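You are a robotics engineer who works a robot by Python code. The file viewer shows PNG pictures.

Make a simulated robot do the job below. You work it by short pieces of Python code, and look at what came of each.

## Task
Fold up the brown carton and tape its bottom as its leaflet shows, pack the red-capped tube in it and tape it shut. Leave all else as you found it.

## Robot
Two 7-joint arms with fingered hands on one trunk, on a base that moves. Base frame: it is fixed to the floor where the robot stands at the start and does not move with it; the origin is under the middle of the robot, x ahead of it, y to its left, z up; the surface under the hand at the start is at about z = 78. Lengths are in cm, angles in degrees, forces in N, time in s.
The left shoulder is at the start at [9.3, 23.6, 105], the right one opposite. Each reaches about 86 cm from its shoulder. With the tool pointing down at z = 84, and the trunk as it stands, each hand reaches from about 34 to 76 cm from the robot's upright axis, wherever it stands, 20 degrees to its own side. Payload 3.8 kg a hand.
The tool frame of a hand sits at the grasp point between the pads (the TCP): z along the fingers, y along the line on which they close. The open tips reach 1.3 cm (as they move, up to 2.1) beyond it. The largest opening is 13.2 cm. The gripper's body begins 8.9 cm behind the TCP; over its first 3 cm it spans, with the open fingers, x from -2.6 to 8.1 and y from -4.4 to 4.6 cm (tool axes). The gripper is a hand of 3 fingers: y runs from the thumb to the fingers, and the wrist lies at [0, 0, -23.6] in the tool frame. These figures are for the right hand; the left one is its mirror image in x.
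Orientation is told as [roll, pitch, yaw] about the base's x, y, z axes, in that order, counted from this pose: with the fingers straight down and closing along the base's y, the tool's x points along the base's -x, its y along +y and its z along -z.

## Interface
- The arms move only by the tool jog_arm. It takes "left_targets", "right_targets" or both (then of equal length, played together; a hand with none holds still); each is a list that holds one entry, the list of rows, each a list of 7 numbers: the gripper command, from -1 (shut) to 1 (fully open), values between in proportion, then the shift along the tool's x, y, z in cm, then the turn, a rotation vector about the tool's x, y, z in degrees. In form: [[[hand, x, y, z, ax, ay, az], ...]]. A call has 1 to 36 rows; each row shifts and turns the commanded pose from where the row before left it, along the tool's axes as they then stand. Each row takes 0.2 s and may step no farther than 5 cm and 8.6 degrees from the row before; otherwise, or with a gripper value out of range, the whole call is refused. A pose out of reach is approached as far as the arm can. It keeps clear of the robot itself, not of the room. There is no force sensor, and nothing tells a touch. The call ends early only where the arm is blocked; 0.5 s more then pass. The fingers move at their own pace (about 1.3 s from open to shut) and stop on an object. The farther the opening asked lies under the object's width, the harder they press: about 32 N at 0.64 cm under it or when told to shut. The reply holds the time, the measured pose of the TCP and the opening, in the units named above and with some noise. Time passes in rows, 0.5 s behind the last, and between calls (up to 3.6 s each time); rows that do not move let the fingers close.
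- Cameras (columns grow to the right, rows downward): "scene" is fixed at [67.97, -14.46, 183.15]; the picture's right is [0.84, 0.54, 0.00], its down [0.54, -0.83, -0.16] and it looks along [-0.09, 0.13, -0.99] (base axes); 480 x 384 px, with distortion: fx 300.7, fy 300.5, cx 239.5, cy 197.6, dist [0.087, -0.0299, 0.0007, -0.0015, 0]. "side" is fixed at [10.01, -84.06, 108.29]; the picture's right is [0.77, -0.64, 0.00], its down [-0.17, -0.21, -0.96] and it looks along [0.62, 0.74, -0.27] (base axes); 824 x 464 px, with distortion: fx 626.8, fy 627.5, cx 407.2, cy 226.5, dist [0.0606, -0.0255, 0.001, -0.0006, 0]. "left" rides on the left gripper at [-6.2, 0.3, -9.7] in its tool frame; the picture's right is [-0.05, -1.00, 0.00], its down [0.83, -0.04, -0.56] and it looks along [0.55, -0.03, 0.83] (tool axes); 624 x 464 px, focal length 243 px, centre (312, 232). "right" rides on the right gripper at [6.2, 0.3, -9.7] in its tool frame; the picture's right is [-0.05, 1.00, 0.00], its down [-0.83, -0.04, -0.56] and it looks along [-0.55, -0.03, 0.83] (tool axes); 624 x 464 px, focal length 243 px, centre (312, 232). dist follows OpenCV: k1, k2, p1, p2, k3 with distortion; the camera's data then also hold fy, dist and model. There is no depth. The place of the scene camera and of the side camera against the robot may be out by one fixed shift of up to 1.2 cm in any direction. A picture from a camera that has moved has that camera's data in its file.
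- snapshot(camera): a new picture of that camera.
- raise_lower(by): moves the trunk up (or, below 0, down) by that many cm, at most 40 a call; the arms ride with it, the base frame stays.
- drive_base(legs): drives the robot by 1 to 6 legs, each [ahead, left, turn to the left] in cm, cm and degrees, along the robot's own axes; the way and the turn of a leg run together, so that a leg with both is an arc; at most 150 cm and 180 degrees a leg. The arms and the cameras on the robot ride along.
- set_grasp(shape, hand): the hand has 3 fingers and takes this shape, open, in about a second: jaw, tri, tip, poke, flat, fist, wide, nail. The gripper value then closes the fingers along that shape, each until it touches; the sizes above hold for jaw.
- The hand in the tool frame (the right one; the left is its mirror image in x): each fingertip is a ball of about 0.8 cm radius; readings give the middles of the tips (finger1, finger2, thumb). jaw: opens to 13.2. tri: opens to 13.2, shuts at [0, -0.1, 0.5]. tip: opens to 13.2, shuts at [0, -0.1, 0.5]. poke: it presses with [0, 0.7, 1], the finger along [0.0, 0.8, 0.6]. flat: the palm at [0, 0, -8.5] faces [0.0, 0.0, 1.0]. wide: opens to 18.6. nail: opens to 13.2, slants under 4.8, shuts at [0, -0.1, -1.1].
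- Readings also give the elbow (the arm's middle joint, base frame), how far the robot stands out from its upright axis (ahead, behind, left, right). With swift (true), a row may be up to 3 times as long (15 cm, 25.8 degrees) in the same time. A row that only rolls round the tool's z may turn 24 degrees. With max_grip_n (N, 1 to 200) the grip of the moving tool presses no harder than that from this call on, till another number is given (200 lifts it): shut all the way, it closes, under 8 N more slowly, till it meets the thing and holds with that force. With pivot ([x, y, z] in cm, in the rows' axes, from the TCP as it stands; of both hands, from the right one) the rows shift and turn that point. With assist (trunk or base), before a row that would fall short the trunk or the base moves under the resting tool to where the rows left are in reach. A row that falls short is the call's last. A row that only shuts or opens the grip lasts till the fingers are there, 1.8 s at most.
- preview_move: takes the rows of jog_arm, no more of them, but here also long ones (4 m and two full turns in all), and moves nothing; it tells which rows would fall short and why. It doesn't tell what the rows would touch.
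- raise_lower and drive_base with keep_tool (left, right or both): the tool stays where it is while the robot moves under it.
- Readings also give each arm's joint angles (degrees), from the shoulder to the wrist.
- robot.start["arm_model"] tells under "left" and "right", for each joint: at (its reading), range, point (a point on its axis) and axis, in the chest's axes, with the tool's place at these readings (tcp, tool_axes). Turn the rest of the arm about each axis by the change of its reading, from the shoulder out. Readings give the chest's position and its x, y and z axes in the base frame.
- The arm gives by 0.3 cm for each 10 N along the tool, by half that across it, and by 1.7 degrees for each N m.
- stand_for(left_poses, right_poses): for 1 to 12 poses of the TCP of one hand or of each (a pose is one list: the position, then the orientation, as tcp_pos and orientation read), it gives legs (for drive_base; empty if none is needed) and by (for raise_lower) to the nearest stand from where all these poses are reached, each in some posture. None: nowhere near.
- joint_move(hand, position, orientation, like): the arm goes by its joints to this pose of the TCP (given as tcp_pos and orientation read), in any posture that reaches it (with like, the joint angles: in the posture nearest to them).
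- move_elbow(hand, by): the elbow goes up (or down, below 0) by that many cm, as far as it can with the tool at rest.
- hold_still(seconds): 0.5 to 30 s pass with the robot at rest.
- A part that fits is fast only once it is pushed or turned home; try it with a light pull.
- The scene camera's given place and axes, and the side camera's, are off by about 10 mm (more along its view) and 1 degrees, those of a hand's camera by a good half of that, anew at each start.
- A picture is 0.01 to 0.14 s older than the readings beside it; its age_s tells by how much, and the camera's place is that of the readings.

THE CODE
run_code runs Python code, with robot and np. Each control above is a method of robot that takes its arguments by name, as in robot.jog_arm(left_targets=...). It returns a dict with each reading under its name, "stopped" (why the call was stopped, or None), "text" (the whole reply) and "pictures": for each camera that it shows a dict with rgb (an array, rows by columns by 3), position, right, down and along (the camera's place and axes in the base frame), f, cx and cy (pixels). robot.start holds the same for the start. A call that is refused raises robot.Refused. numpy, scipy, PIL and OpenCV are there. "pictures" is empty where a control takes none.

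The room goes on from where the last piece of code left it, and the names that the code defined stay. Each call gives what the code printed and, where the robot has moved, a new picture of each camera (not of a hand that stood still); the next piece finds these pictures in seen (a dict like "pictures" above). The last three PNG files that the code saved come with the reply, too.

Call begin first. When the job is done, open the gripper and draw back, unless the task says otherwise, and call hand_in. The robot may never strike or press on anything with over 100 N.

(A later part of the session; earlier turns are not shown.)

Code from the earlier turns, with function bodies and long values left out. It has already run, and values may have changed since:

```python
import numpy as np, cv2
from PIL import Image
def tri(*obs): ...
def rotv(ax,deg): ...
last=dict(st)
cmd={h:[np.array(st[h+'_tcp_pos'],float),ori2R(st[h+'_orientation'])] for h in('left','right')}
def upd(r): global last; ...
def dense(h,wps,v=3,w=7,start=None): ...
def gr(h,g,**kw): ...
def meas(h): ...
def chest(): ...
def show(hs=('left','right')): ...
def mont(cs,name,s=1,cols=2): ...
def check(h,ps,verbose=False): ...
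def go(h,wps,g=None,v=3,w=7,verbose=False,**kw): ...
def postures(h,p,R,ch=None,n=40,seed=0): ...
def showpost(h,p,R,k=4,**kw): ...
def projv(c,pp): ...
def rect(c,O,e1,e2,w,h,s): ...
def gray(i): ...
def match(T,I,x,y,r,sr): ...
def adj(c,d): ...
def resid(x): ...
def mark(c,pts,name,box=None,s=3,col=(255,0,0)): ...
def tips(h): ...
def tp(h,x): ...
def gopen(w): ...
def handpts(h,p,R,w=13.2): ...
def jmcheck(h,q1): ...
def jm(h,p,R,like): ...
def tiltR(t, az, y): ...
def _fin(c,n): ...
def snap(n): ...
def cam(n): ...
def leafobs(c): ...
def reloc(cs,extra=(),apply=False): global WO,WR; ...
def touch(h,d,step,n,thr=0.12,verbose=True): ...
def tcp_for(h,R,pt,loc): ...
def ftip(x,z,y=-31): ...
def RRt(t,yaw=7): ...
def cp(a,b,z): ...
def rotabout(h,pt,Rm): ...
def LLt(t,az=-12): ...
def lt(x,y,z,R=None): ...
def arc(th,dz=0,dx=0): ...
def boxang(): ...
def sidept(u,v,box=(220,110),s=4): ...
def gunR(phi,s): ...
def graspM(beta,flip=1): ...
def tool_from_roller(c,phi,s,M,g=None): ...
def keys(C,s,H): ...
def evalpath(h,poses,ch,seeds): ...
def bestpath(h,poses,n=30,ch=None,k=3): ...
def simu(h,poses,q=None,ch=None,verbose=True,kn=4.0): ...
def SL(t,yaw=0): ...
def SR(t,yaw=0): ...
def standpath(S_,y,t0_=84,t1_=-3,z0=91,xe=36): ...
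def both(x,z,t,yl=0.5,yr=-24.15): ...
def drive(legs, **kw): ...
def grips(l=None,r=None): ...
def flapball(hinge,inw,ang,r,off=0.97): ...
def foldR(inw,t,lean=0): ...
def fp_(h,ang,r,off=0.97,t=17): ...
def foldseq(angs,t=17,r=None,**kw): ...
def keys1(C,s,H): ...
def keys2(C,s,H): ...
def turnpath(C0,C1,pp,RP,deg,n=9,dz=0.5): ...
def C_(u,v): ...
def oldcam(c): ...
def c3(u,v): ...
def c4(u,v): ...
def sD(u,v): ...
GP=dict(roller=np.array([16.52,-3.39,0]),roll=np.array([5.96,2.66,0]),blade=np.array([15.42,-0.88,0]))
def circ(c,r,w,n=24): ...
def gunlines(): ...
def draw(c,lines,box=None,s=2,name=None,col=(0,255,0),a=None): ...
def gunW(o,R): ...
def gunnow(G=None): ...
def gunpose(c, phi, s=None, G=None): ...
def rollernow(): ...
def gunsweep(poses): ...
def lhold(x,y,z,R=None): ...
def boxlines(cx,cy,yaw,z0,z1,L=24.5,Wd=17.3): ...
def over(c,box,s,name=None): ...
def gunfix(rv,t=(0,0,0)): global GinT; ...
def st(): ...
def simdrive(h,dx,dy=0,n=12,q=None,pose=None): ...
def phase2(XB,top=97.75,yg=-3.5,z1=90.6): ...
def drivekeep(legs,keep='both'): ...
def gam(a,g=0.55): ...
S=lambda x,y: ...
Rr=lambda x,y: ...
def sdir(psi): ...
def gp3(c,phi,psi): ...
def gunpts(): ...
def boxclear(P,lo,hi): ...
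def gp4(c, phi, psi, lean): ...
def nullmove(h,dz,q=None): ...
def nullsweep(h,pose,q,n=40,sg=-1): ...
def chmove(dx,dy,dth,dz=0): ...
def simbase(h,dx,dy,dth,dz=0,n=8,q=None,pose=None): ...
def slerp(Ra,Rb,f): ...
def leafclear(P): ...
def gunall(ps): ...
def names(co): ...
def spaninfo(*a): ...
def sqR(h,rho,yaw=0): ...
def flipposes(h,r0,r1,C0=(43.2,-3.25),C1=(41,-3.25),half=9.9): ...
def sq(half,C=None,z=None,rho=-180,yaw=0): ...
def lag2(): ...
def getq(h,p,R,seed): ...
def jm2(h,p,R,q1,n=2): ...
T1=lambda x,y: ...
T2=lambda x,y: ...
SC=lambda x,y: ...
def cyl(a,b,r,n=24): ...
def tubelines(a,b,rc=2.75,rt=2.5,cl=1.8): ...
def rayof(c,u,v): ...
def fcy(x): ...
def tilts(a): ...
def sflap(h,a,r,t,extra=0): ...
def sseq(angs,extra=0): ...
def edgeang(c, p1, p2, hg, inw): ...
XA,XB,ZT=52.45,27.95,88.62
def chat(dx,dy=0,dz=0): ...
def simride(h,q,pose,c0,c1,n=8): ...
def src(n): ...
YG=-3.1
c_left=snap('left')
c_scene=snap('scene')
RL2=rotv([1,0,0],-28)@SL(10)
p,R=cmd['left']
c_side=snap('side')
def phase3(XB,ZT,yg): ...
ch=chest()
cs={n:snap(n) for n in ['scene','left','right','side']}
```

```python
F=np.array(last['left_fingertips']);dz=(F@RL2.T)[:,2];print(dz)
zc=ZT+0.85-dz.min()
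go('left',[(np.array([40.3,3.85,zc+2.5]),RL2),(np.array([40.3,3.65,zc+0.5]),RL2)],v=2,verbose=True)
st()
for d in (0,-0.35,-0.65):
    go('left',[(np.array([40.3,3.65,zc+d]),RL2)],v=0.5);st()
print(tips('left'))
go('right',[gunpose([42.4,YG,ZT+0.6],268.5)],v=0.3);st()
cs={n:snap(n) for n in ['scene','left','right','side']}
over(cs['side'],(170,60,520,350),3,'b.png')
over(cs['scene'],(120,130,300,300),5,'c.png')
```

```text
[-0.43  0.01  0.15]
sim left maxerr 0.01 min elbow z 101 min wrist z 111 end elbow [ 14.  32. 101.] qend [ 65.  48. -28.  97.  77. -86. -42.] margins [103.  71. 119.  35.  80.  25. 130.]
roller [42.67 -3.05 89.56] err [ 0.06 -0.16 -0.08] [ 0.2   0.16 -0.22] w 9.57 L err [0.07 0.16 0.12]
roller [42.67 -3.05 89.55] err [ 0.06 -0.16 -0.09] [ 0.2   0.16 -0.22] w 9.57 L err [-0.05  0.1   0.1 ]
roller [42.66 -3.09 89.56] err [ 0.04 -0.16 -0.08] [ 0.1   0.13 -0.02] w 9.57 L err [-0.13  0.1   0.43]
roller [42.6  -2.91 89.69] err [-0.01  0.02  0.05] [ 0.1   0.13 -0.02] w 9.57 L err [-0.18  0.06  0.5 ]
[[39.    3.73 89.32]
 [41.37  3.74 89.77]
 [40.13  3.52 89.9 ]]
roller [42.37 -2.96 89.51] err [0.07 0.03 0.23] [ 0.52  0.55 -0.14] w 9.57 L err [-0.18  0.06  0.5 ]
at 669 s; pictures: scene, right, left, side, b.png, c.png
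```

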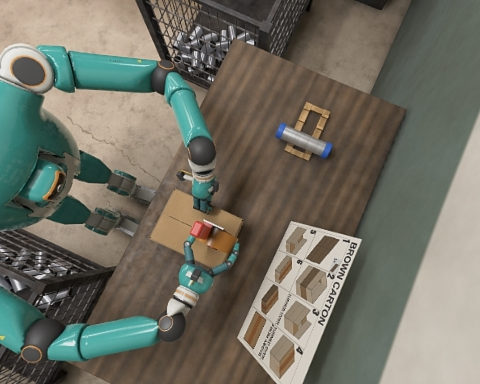

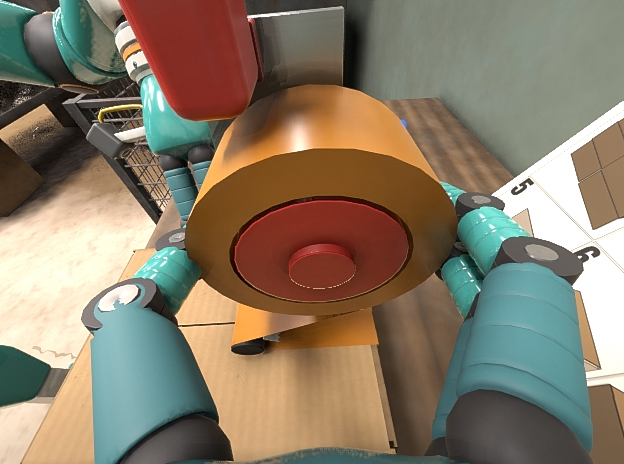

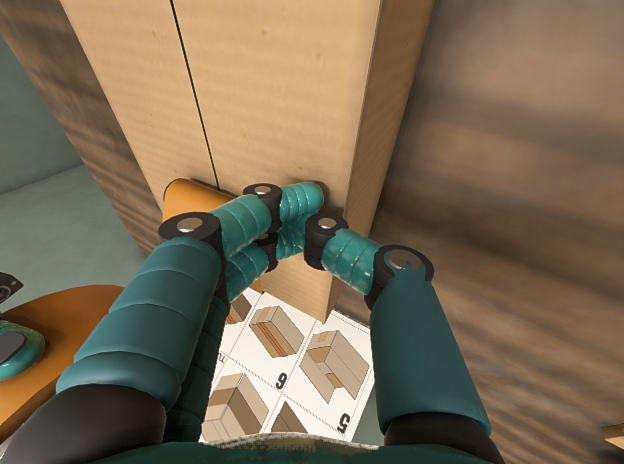

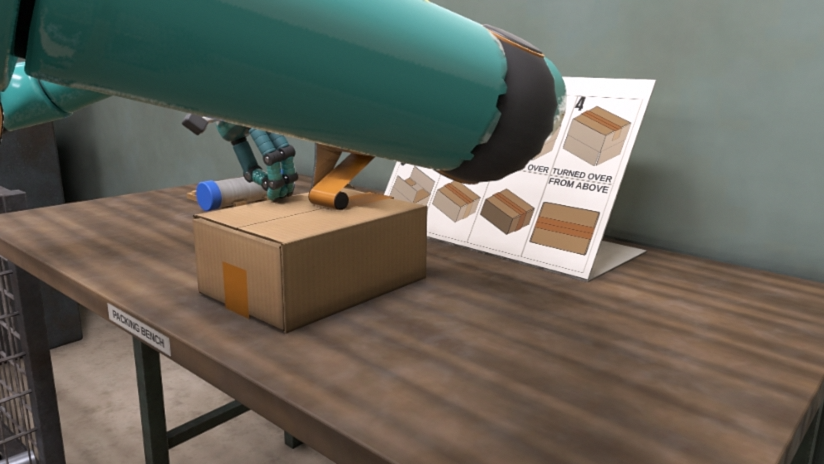

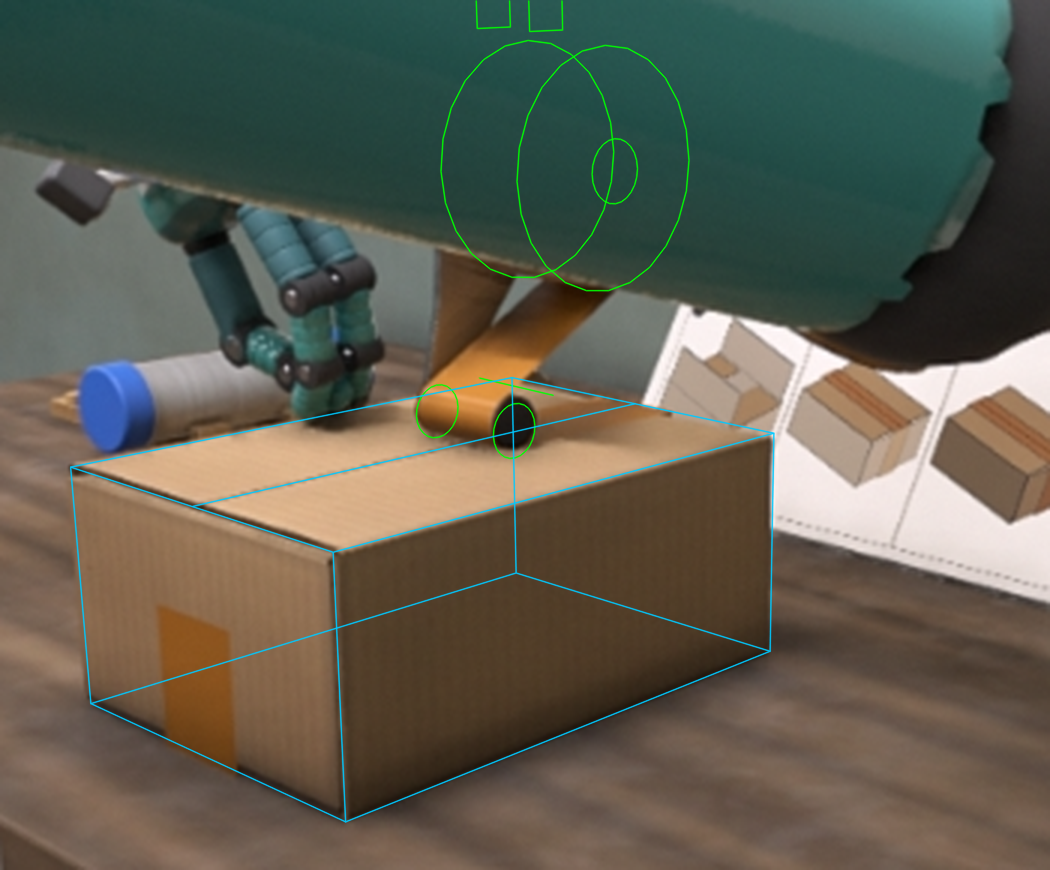

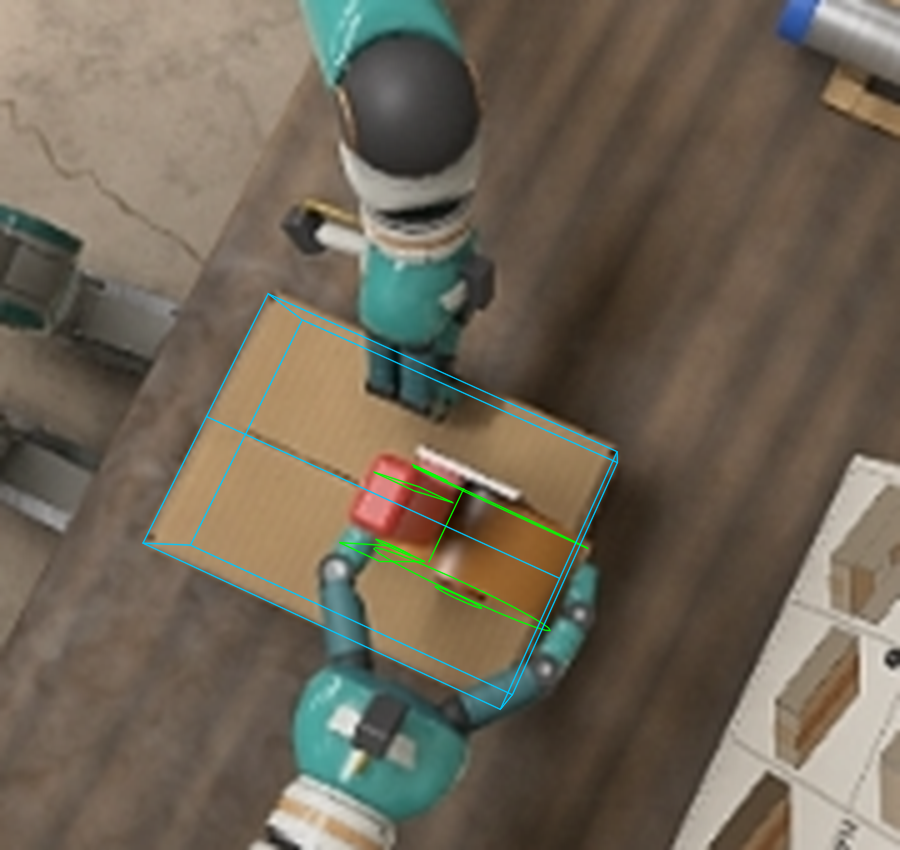

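```python
go('right',[gunpose([40.5,YG,ZT+0.6],264)],v=0.6,w=2,verbose=True);st()
go('right',[gunpose([38,-3.15,ZT+0.6],257)],v=0.6,w=2);st()
go('right',[gunpose([XB+7.4,-3.2,ZT+0.6],250)],v=0.6,w=2);st()
cs={n:snap(n) for n in ['scene','left','right','side']}
over(cs['side'],(170,60,520,350),3,'b.png')
over(cs['right'],(130,100,480,464),2.5,'c.png');over(cs['left'],(0,0,420,320),2.5,'a.png')
```

```text
sim right maxerr 0.02 min elbow z 104 min wrist z 106 end elbow [ 21. -45. 104.] qend [ 80.  41. -48.  73. 130. -49.  18.] margins [ 88.  61.  99.  61.  32.  60. 154.]
roller [40.32 -3.14 89.56] err [-0.09 -0.1   0.29] [0.37 0.49 0.02] w 9.57 L err [-0.18  0.06  0.5 ]
roller [38.02 -3.23 89.42] err [ 0.03 -0.14  0.19] [ 0.23  0.02 -0.3 ] w 9.57 L err [-0.18  0.06  0.5 ]
roller [35.43 -3.28 89.27] err [ 0.05 -0.13  0.05] [ 0.24 -0.15 -0.14] w 9.57 L err [-0.17  0.06  0.5 ]
at 674 s; pictures: scene, right, side, b.png, c.png, a.png
```

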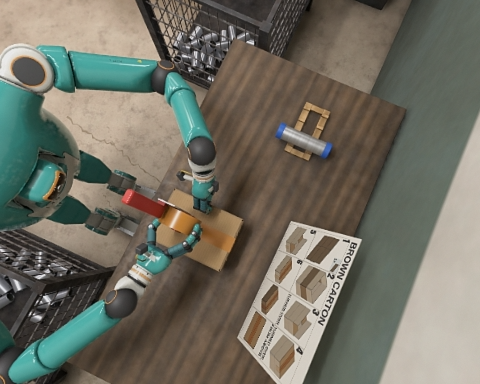

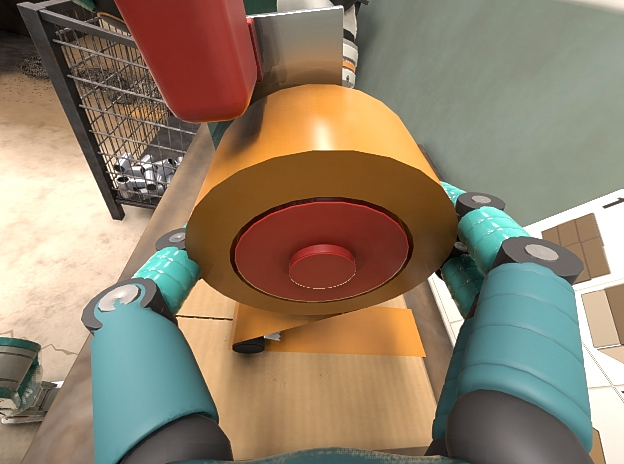

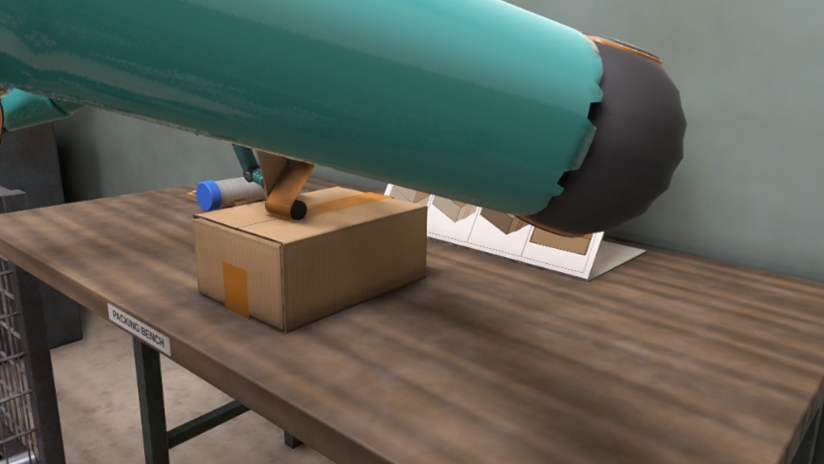

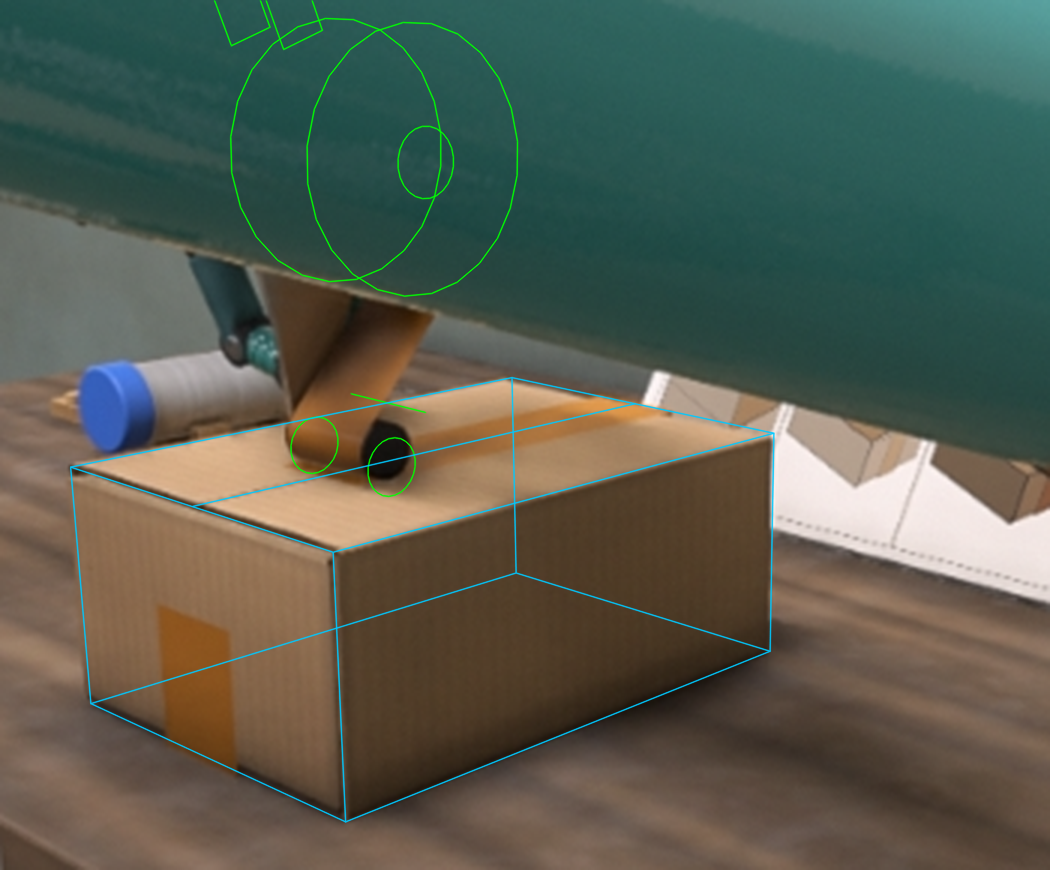

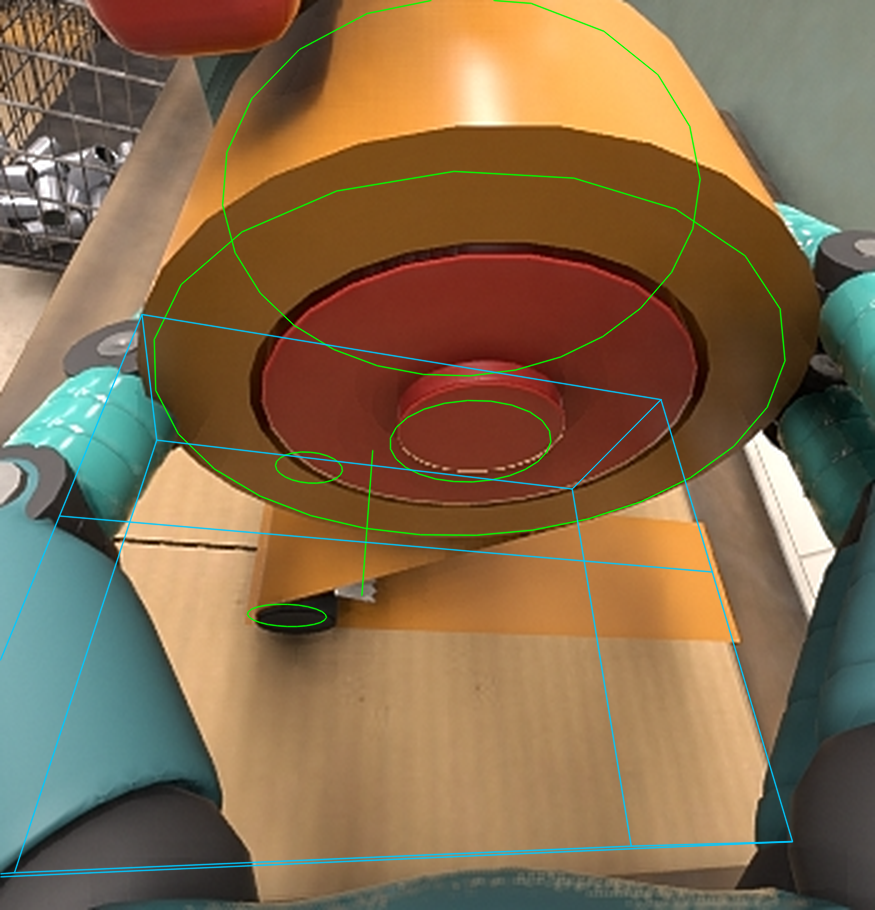

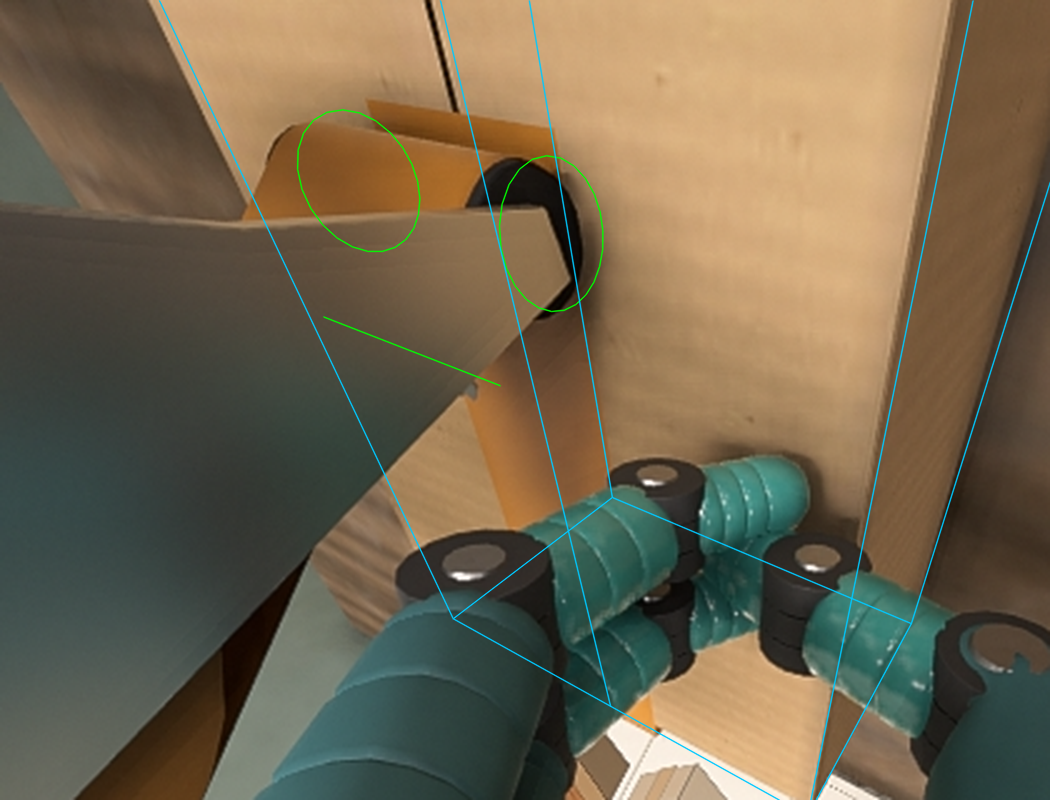

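```python
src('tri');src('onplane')
Pm=tri((cs['side'],170+385/3-.5,60+450/3-.5),(cs['right'],130+295/2.5-.5,100+617/2.5-.5));print(Pm)
o,Rg_=gunnow();print('model -Y end',o+Rg_@(GP['roller']+[0,0,2.68]),'+Y end',o+Rg_@(GP['roller']+[0,0,-2.4]),Rg_)
A_=np.mean([snap('side')['rgb'].astype(float) for _ in range(4)],0);c=dict(cs['side']);c['rgb']=A_
Image.fromarray(gam(over(c,(250,175,330,235),12),.8)).save('a.png')
for k in range(3):
    upd(robot.hold_still(seconds=0.5));st()
```

```text
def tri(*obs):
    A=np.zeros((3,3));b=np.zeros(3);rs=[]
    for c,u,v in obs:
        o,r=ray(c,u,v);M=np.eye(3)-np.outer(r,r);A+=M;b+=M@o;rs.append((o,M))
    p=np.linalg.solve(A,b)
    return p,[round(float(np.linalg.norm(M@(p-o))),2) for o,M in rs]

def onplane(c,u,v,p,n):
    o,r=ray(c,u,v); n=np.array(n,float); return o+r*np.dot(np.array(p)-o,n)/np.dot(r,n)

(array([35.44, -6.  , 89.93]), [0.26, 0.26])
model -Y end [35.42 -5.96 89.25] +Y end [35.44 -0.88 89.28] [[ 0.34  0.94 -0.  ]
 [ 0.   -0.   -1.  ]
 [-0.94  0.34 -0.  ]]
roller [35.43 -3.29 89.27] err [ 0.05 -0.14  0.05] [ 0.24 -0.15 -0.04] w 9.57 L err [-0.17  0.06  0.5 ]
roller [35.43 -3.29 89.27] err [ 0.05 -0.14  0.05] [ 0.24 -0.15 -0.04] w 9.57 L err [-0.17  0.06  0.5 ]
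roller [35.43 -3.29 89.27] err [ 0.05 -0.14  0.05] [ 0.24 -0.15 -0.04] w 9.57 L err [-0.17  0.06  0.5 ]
at 676 s; pictures: scene, side, a.png
```

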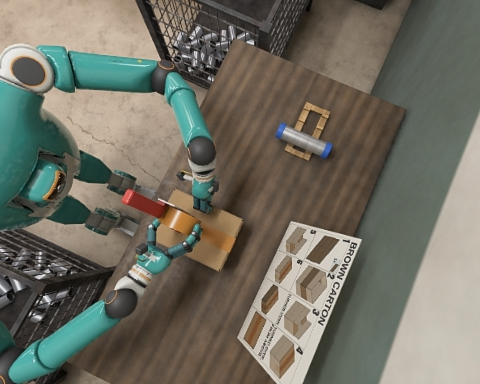

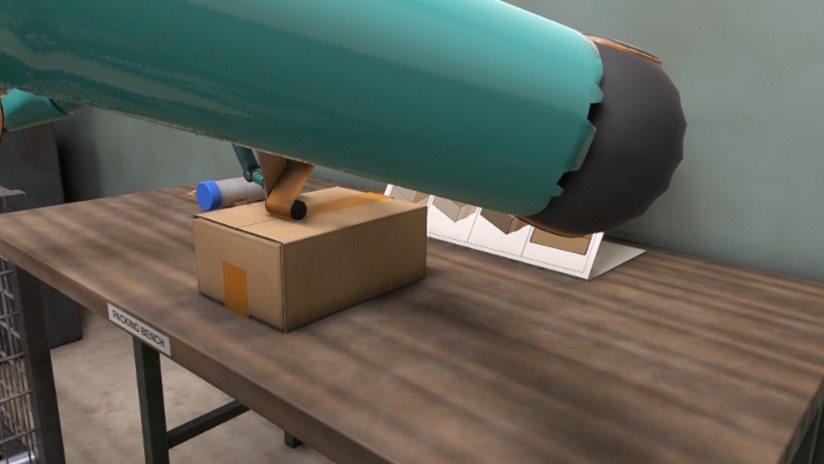

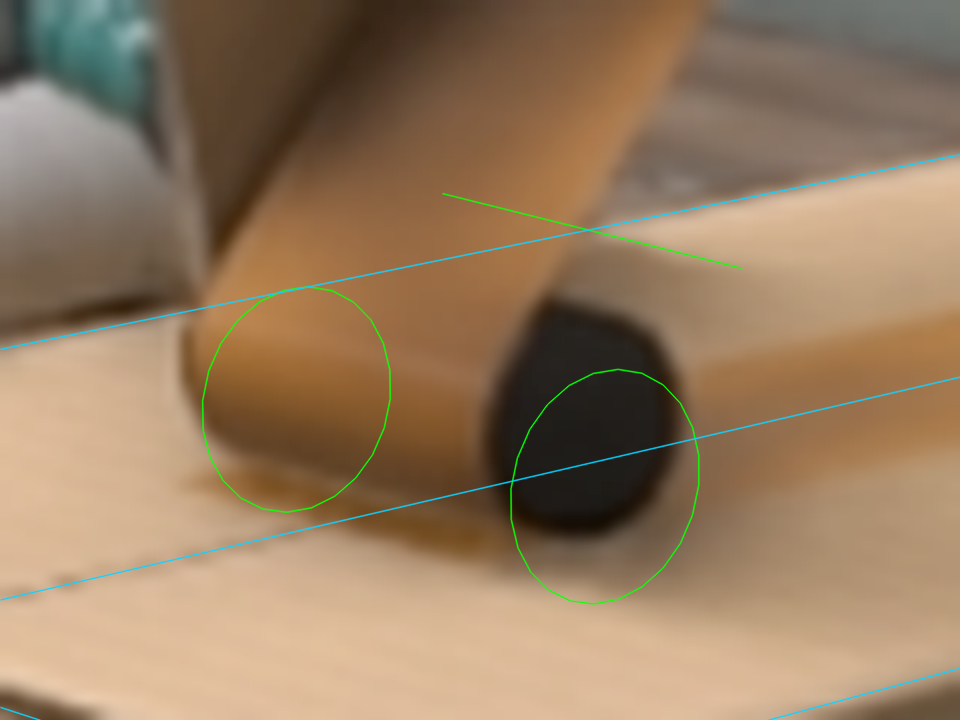

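```python
go('right',[gunpose([XB+7.4,-3.2,ZT+0.25],250)],v=0.4);st()
old=drivekeep([[-12,0,0]])
show();print(rollernow())
p,R=cmd['left'];z0=meas('left')[0][2]
go('left',[(p+[0,0,-0.3],R)],v=.5);st();print('left z change',meas('left')[0][2]-z0)
cs={n:snap(n) for n in ['scene','left','right','side']}
reloc([cs['left'],cs['right']])
over(cs['side'],(170,60,520,350),3,'b.png');over(cs['left'],(0,0,420,320),2.5,'a.png')
```

```text
roller [35.46 -3.28 89.22] err [ 0.06 -0.15  0.36] [ 0.37 -0.26 -0.  ] w 9.57 L err [-0.18  0.06  0.5 ]
left moved [-0.02 -0.28  0.08] vs old cmd [-0.2  -0.21  0.58]
right moved [-0.09 -0.24  0.15] vs old cmd [-0.03 -0.39  0.51]
left [40.1   3.44 89.83] ori [  28.4    9.2 -175.4] w 0.0 err [0. 0. 0.] 0.0 J [81, 37, -31, 58, 76, -83, -63] elb [  8.  24. 105.]
right [ 37.51  -3.8  101.26] ori [ 53.3  64.6 -39.9] w 9.57 err [0. 0. 0.] 0.0 J [81, 37, -43, 65, 126, -51, 4] elb [ 10. -43. 104.]
t 679.3 stopped None base [-13.13, -30.7, 8.0] chest [-24.68 -10.56 113.65]
[35.36 -3.53 89.37]
roller [35.24 -3.43 89.51] err [-0.08  0.08  0.13] [ 0.06  0.21 -0.02] w 9.57 L err [0.05 0.01 0.31]
left z change 0.010000000000005116
reloc n 33 dx,dy,dyaw,dz [ 0.14 -0.05  0.06  0.19] res 1.51
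at 680 s; pictures: scene, side, b.png, a.png
```

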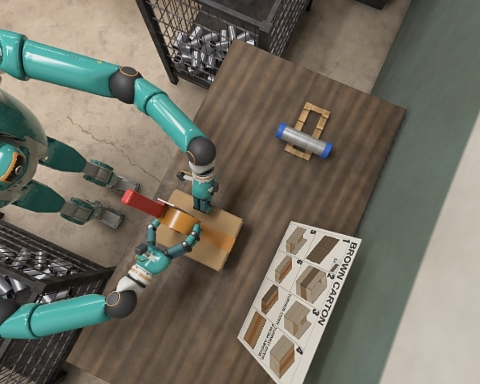

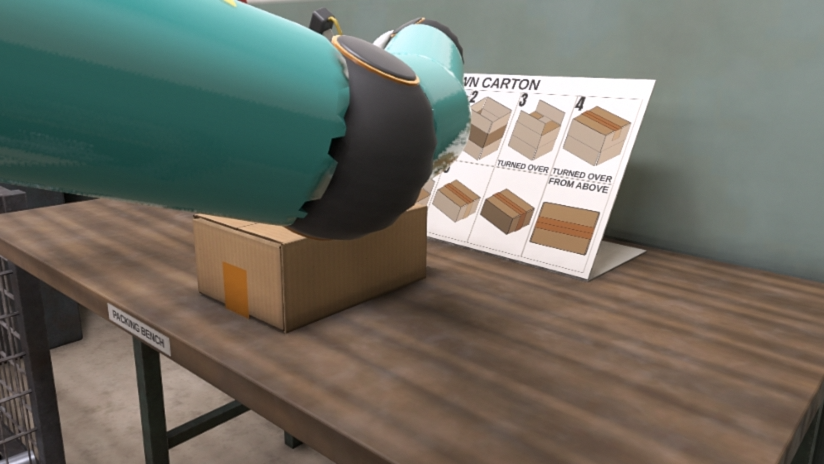

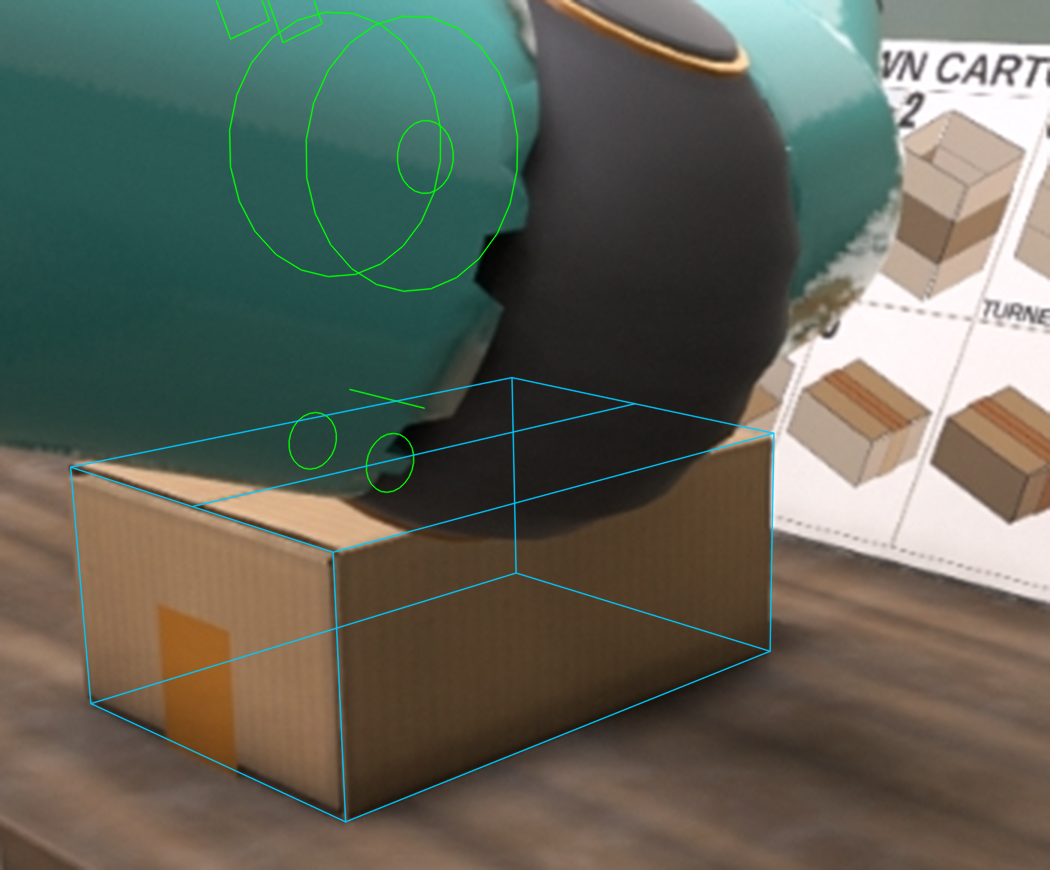

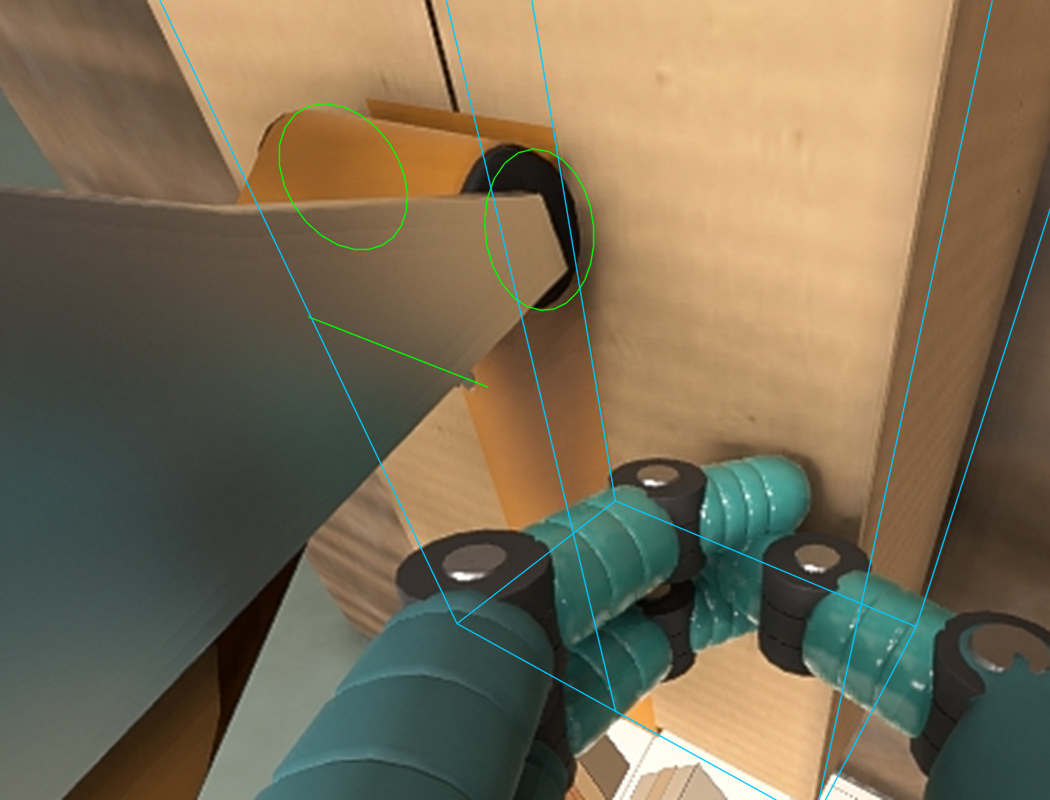

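```python
r=upd(robot.move_elbow(hand='right',by=12));show(['right']);print(rollernow())
p,R=cmd['left'];go('left',[(p+[0,0,-0.35],R)],v=.5);st()
YG=-3.45
go('right',[gunpose([35.2,YG,ZT+0.35],250)],v=.4);st()
ps=dense('right',phase3(XB,ZT,YG),1,4);o2=simu('right',ps);print(o2['el'][::5].round(0),np.abs(np.diff(o2['Q'],axis=0)).max().round(1))
cs={n:snap(n) for n in ['left','right','side']}
over(cs['side'],(170,60,520,350),3,'b.png');over(cs['left'],(0,0,420,320),2.5,'a.png')
```

```text
right [ 37.46  -3.75 101.39] ori [ 53.5  64.8 -39.8] w 9.56 err [-0.04  0.06  0.13] 0.2 J [93, 44, -72, 65, 160, -42, -13] elb [ 11. -44. 111.]
t 681.0 stopped None base [-13.12, -30.69, 8.0] chest [-24.5  -10.65 113.63]
[35.3  -3.43 89.51]
roller [35.27 -3.44 89.52] err [-0.08  0.06  0.14] [0.13 0.02 0.02] w 9.56 L err [0.24 0.09 0.77]
roller [35.13 -3.33 89.41] err [-0.04  0.    0.43] [ 0.53  0.13 -0.23] w 9.56 L err [0.24 0.09 0.77]
sim right maxerr 0.02 min elbow z 101 min wrist z 97 end elbow [  7. -51. 105.] qend [ 77.  53. -65.  97. 141. -21. -13.] margins [ 79.  68.  78.  30.   9.  75. 142.]
[[ 11. -45. 110.]
 [  9. -49. 108.]
 [  7. -52. 108.]
 [  6. -53. 108.]
 [  5. -54. 106.]
 [  4. -53. 102.]
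 [  6. -51. 105.]] 4.2
at 682 s; pictures: scene, side, b.png, a.png
```

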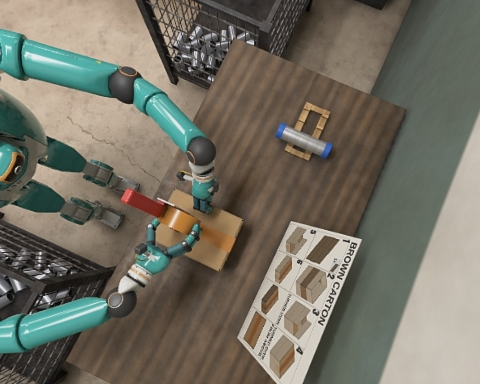

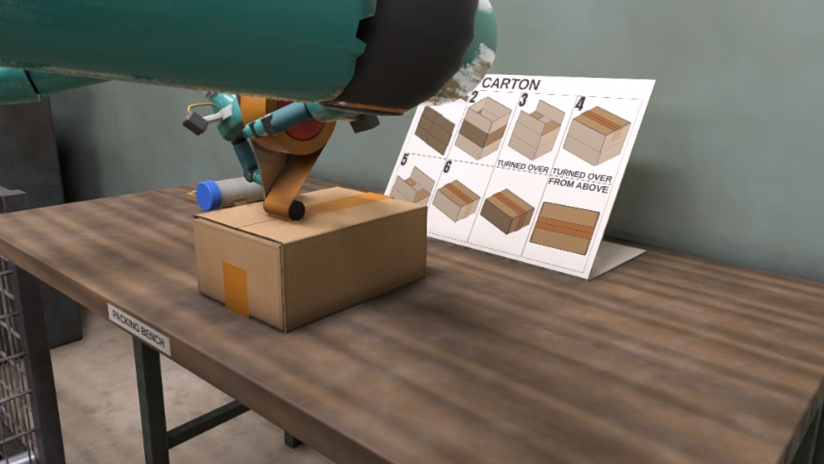

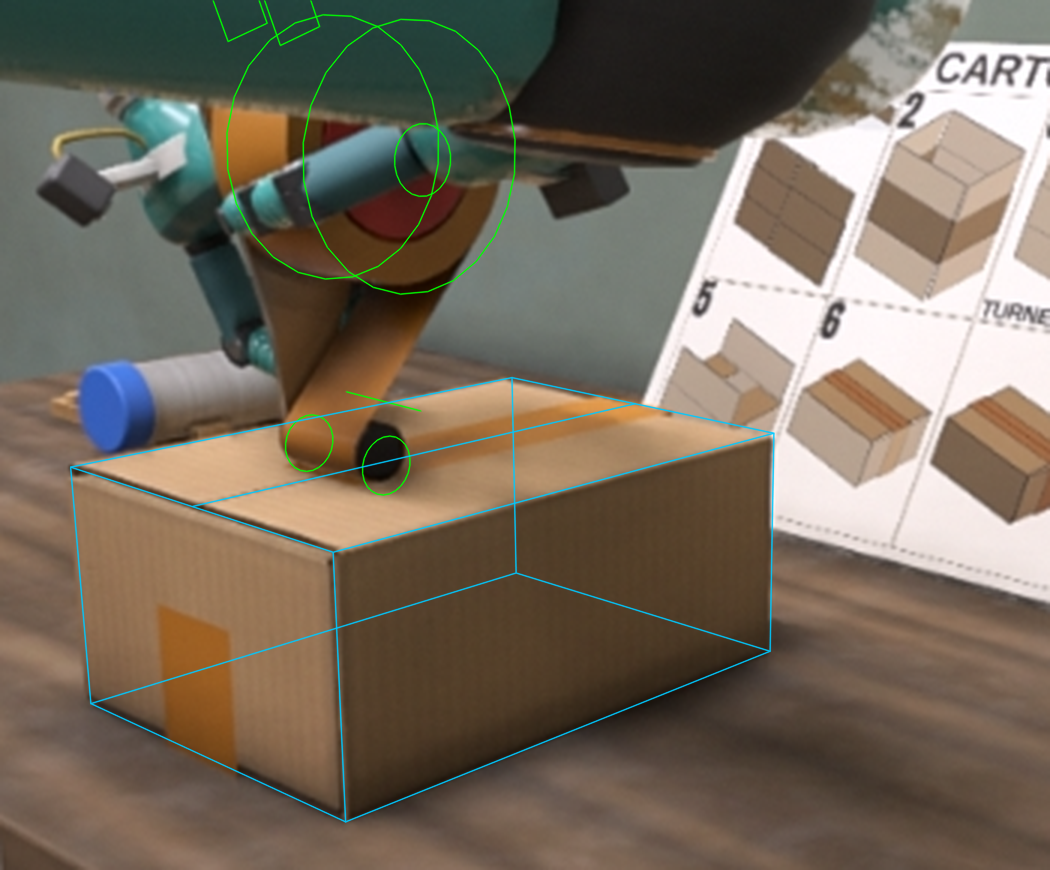

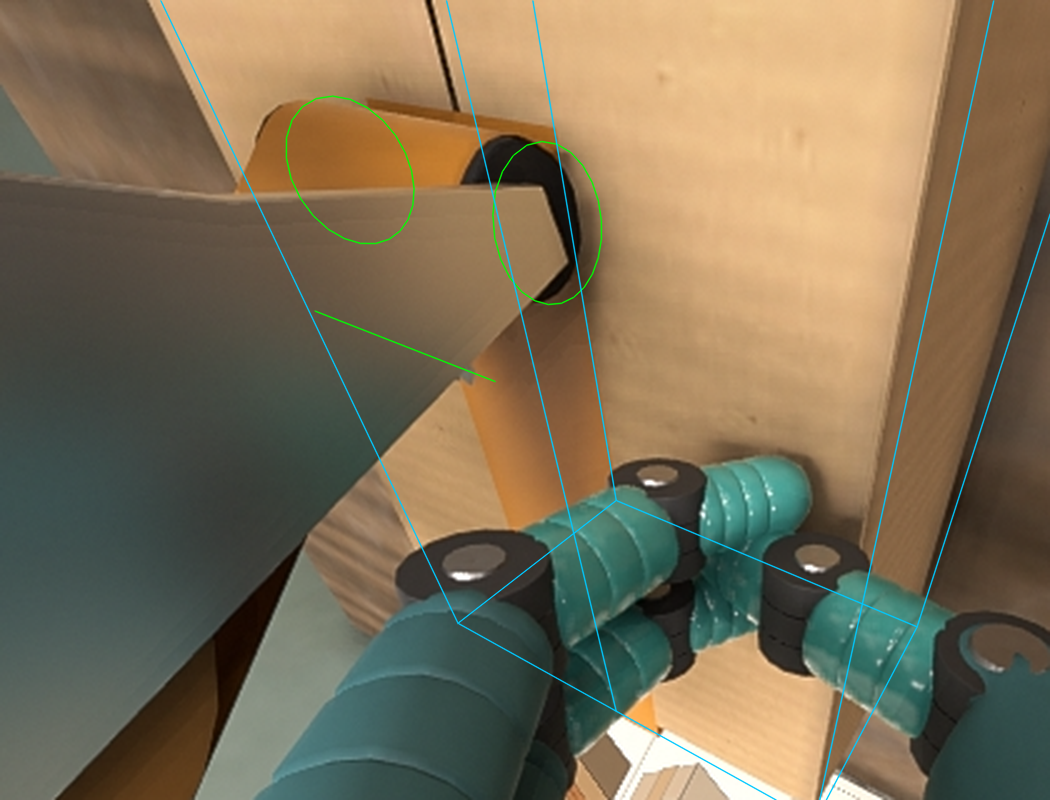

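```python
go('right',[gunpose([XB+5.3,YG,ZT+0.35],241)],v=0.5,w=2.5);st()
go('right',[gunpose([XB+3.5,YG,ZT+0.35],232)],v=0.5,w=2.5);st()
go('right',[gunpose([XB+1.3,YG,ZT+0.35],220)],v=0.5,w=2.5);st();show(['right'])
cs={n:snap(n) for n in ['left','right','side']}
over(cs['side'],(120,60,470,350),3,'b.png');over(cs['left'],(0,0,420,320),2.5,'a.png');over(cs['right'],(130,200,480,464),2.5,'c.png')
```

```text
roller [33.25 -3.36 89.32] err [-0.01  0.05  0.35] [ 0.19 -0.03 -0.21] w 9.56 L err [0.25 0.07 0.77]
roller [31.59 -3.26 89.26] err [0.08 0.09 0.28] [ 0.46 -0.3  -0.07] w 9.56 L err [0.25 0.06 0.77]
roller [29.28 -3.38 89.26] err [-0.11  0.03  0.24] [ 0.17 -0.73  0.11] w 9.56 L err [0.25 0.07 0.77]
right [ 25.09  -3.63 100.59] ori [ 77.4  37.6 -20.4] w 9.56 err [-0.11  0.03  0.24] 0.8 J [76, 56, -60, 107, 123, -14, -10] elb [  6. -53. 106.]
t 688.3 stopped None base [-13.12, -30.69, 8.0] chest [-24.54 -10.67 113.55]
at 688 s; pictures: scene, right, side, b.png, a.png, c.png
```

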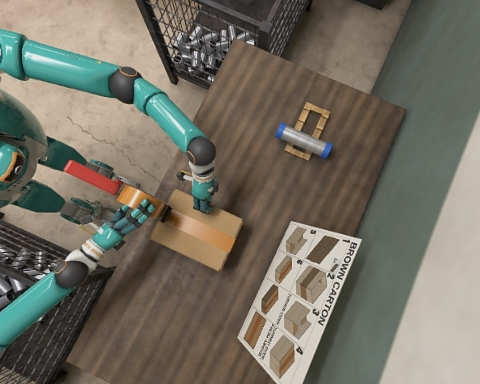

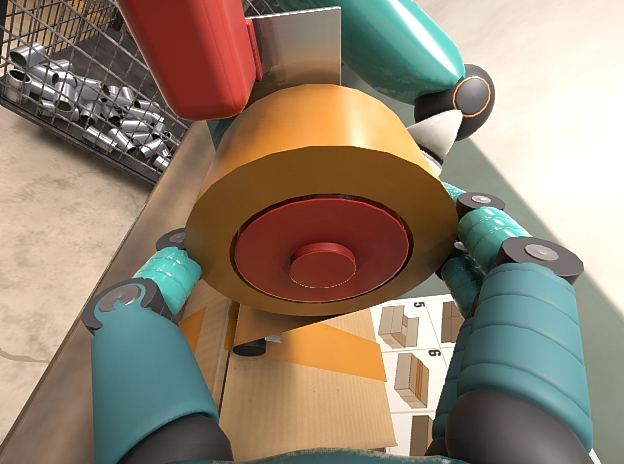

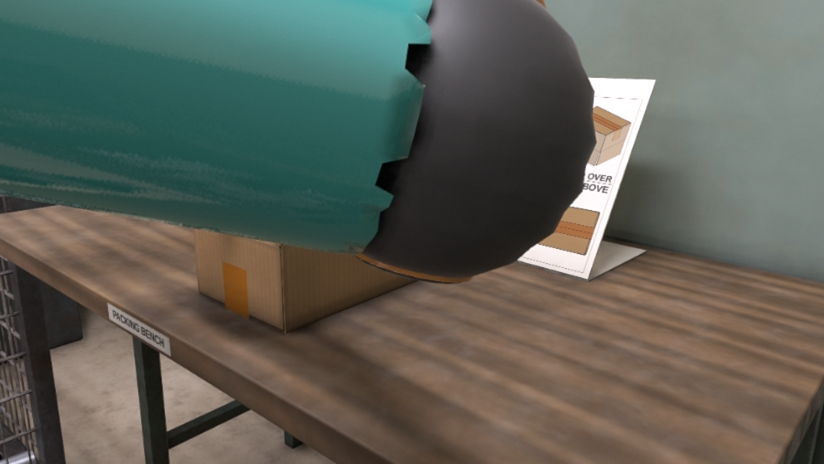

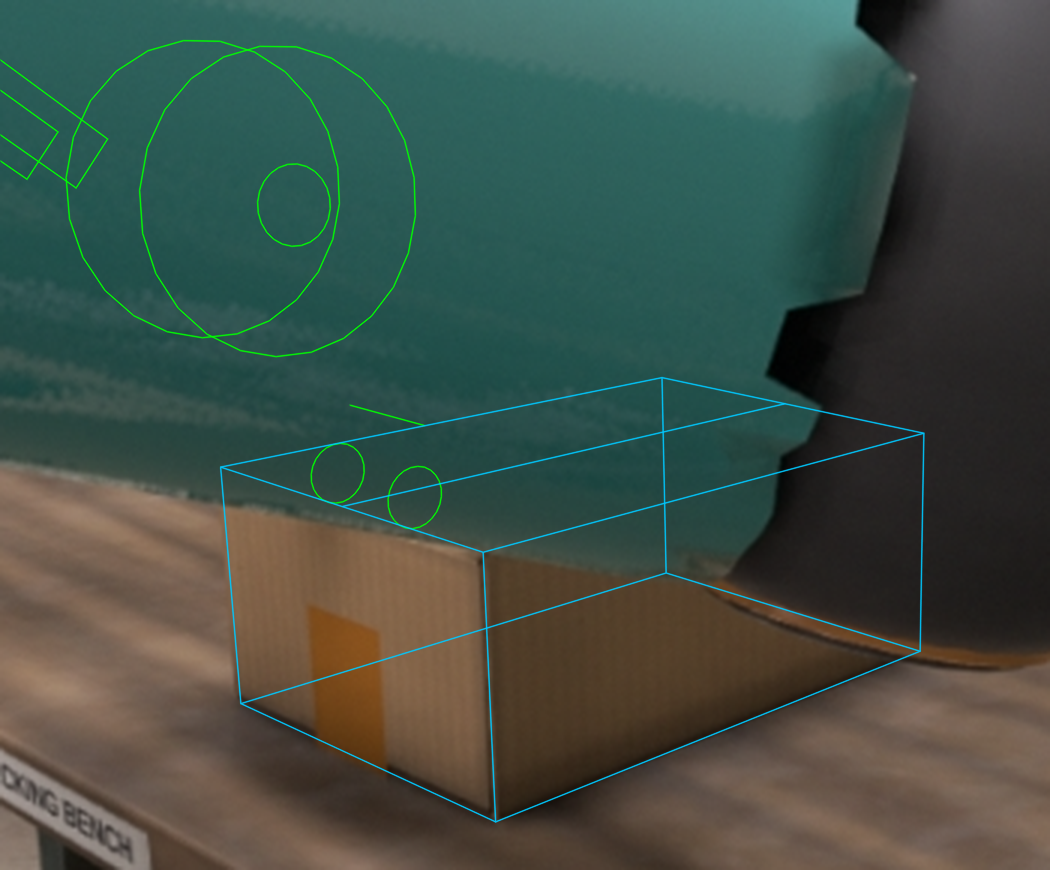

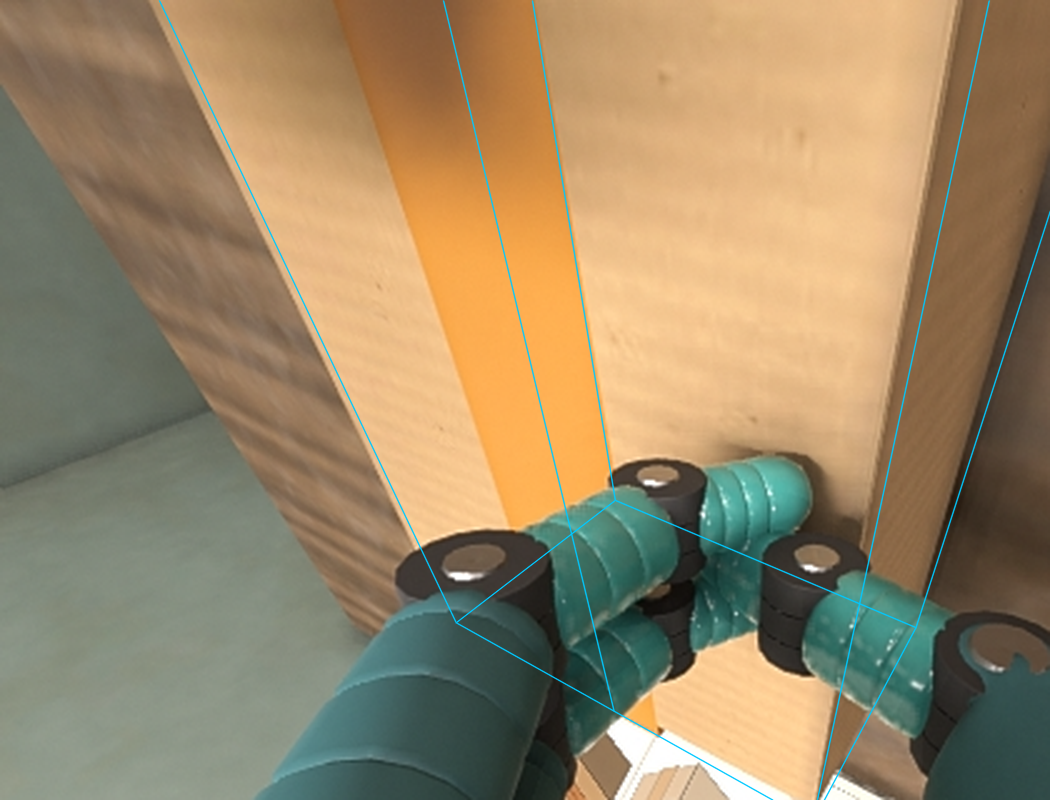

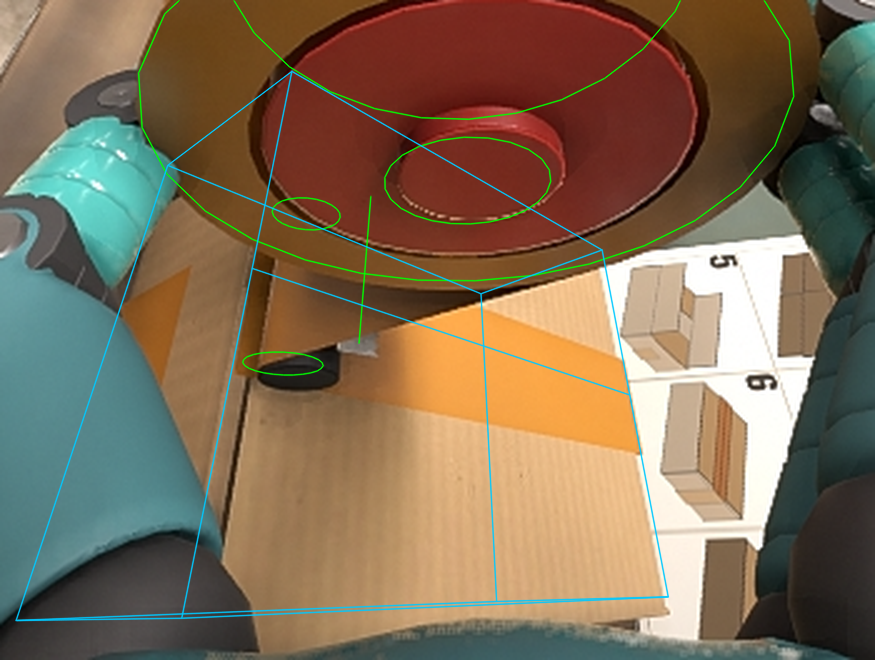

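```python
r=upd(robot.move_elbow(hand='right',by=10));show(['right']);st()
cs={n:snap(n) for n in ['side']};a1=over(cs['side'],(170,150,330,330),4)
for (x,z,ph) in [(XB+0.6,ZT+0.35,218),(XB-0.05,ZT+0.1,216),(XB-0.5,ZT-0.45,214),(XB-0.7,ZT-1.15,213)]:
    go('right',[gunpose([x,YG,z],ph)],v=0.3,w=2);st()
go('right',[gunpose([XB-0.7,YG,ZT-3.2],213)],v=0.5,w=2);st();show(['right'])
cs={n:snap(n) for n in ['right','side']}
a2=over(cs['side'],(170,150,330,330),4);mont([a1,a2],'b.png');Image.fromarray(gam(mark(cs['right'],[],None,(170,280,370,430),5),.7)).save('c.png')
```

```text
right [ 25.08  -3.65 100.59] ori [ 77.3  37.7 -20.1] w 9.56 err [-0.12  0.01  0.24] 0.8 J [83, 59, -72, 107, 159, -9, -42] elb [  7. -53. 109.]
t 689.5 stopped None base [-13.12, -30.69, 8.0] chest [-24.68 -10.63 113.76]
roller [29.24 -3.38 89.25] err [-0.12  0.01  0.24] [ 0.13 -0.61  0.48] w 9.56 L err [0.25 0.07 0.77]
roller [28.49 -3.31 89.23] err [-0.14  0.12  0.23] [ 0.14 -0.42 -0.1 ] w 9.56 L err [0.25 0.07 0.77]
roller [27.43 -3.24 88.79] err [-0.41  0.17  0.1 ] [0.11 0.31 0.21] w 9.54 L err [0.25 0.06 0.77]
roller [26.81 -3.29 87.81] err [-0.39  0.14 -0.25] [-0.07  1.31  0.4 ] w 9.5 L err [0.25 0.06 0.77]
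roller [26.79 -3.37 87.29] err [-0.26  0.07 -0.08] [-0.08  1.04  0.23] w 9.49 L err [0.25 0.06 0.77]
roller [26.76 -3.35 85.23] err [-0.3   0.08 -0.09] [0.   1.01 0.27] w 9.49 L err [0.25 0.06 0.77]
right [21.55 -3.58 96.13] ori [ 79.4  32.6 -19.1] w 9.49 err [-0.3   0.08 -0.09] 1.0 J [73, 57, -68, 113, 138, -4, -36] elb [  5. -54. 105.]
t 695.3 stopped None base [-13.12, -30.69, 8.0] chest [-24.46 -10.71 113.69]
at 695 s; pictures: scene, right, side, b.png, c.png
```

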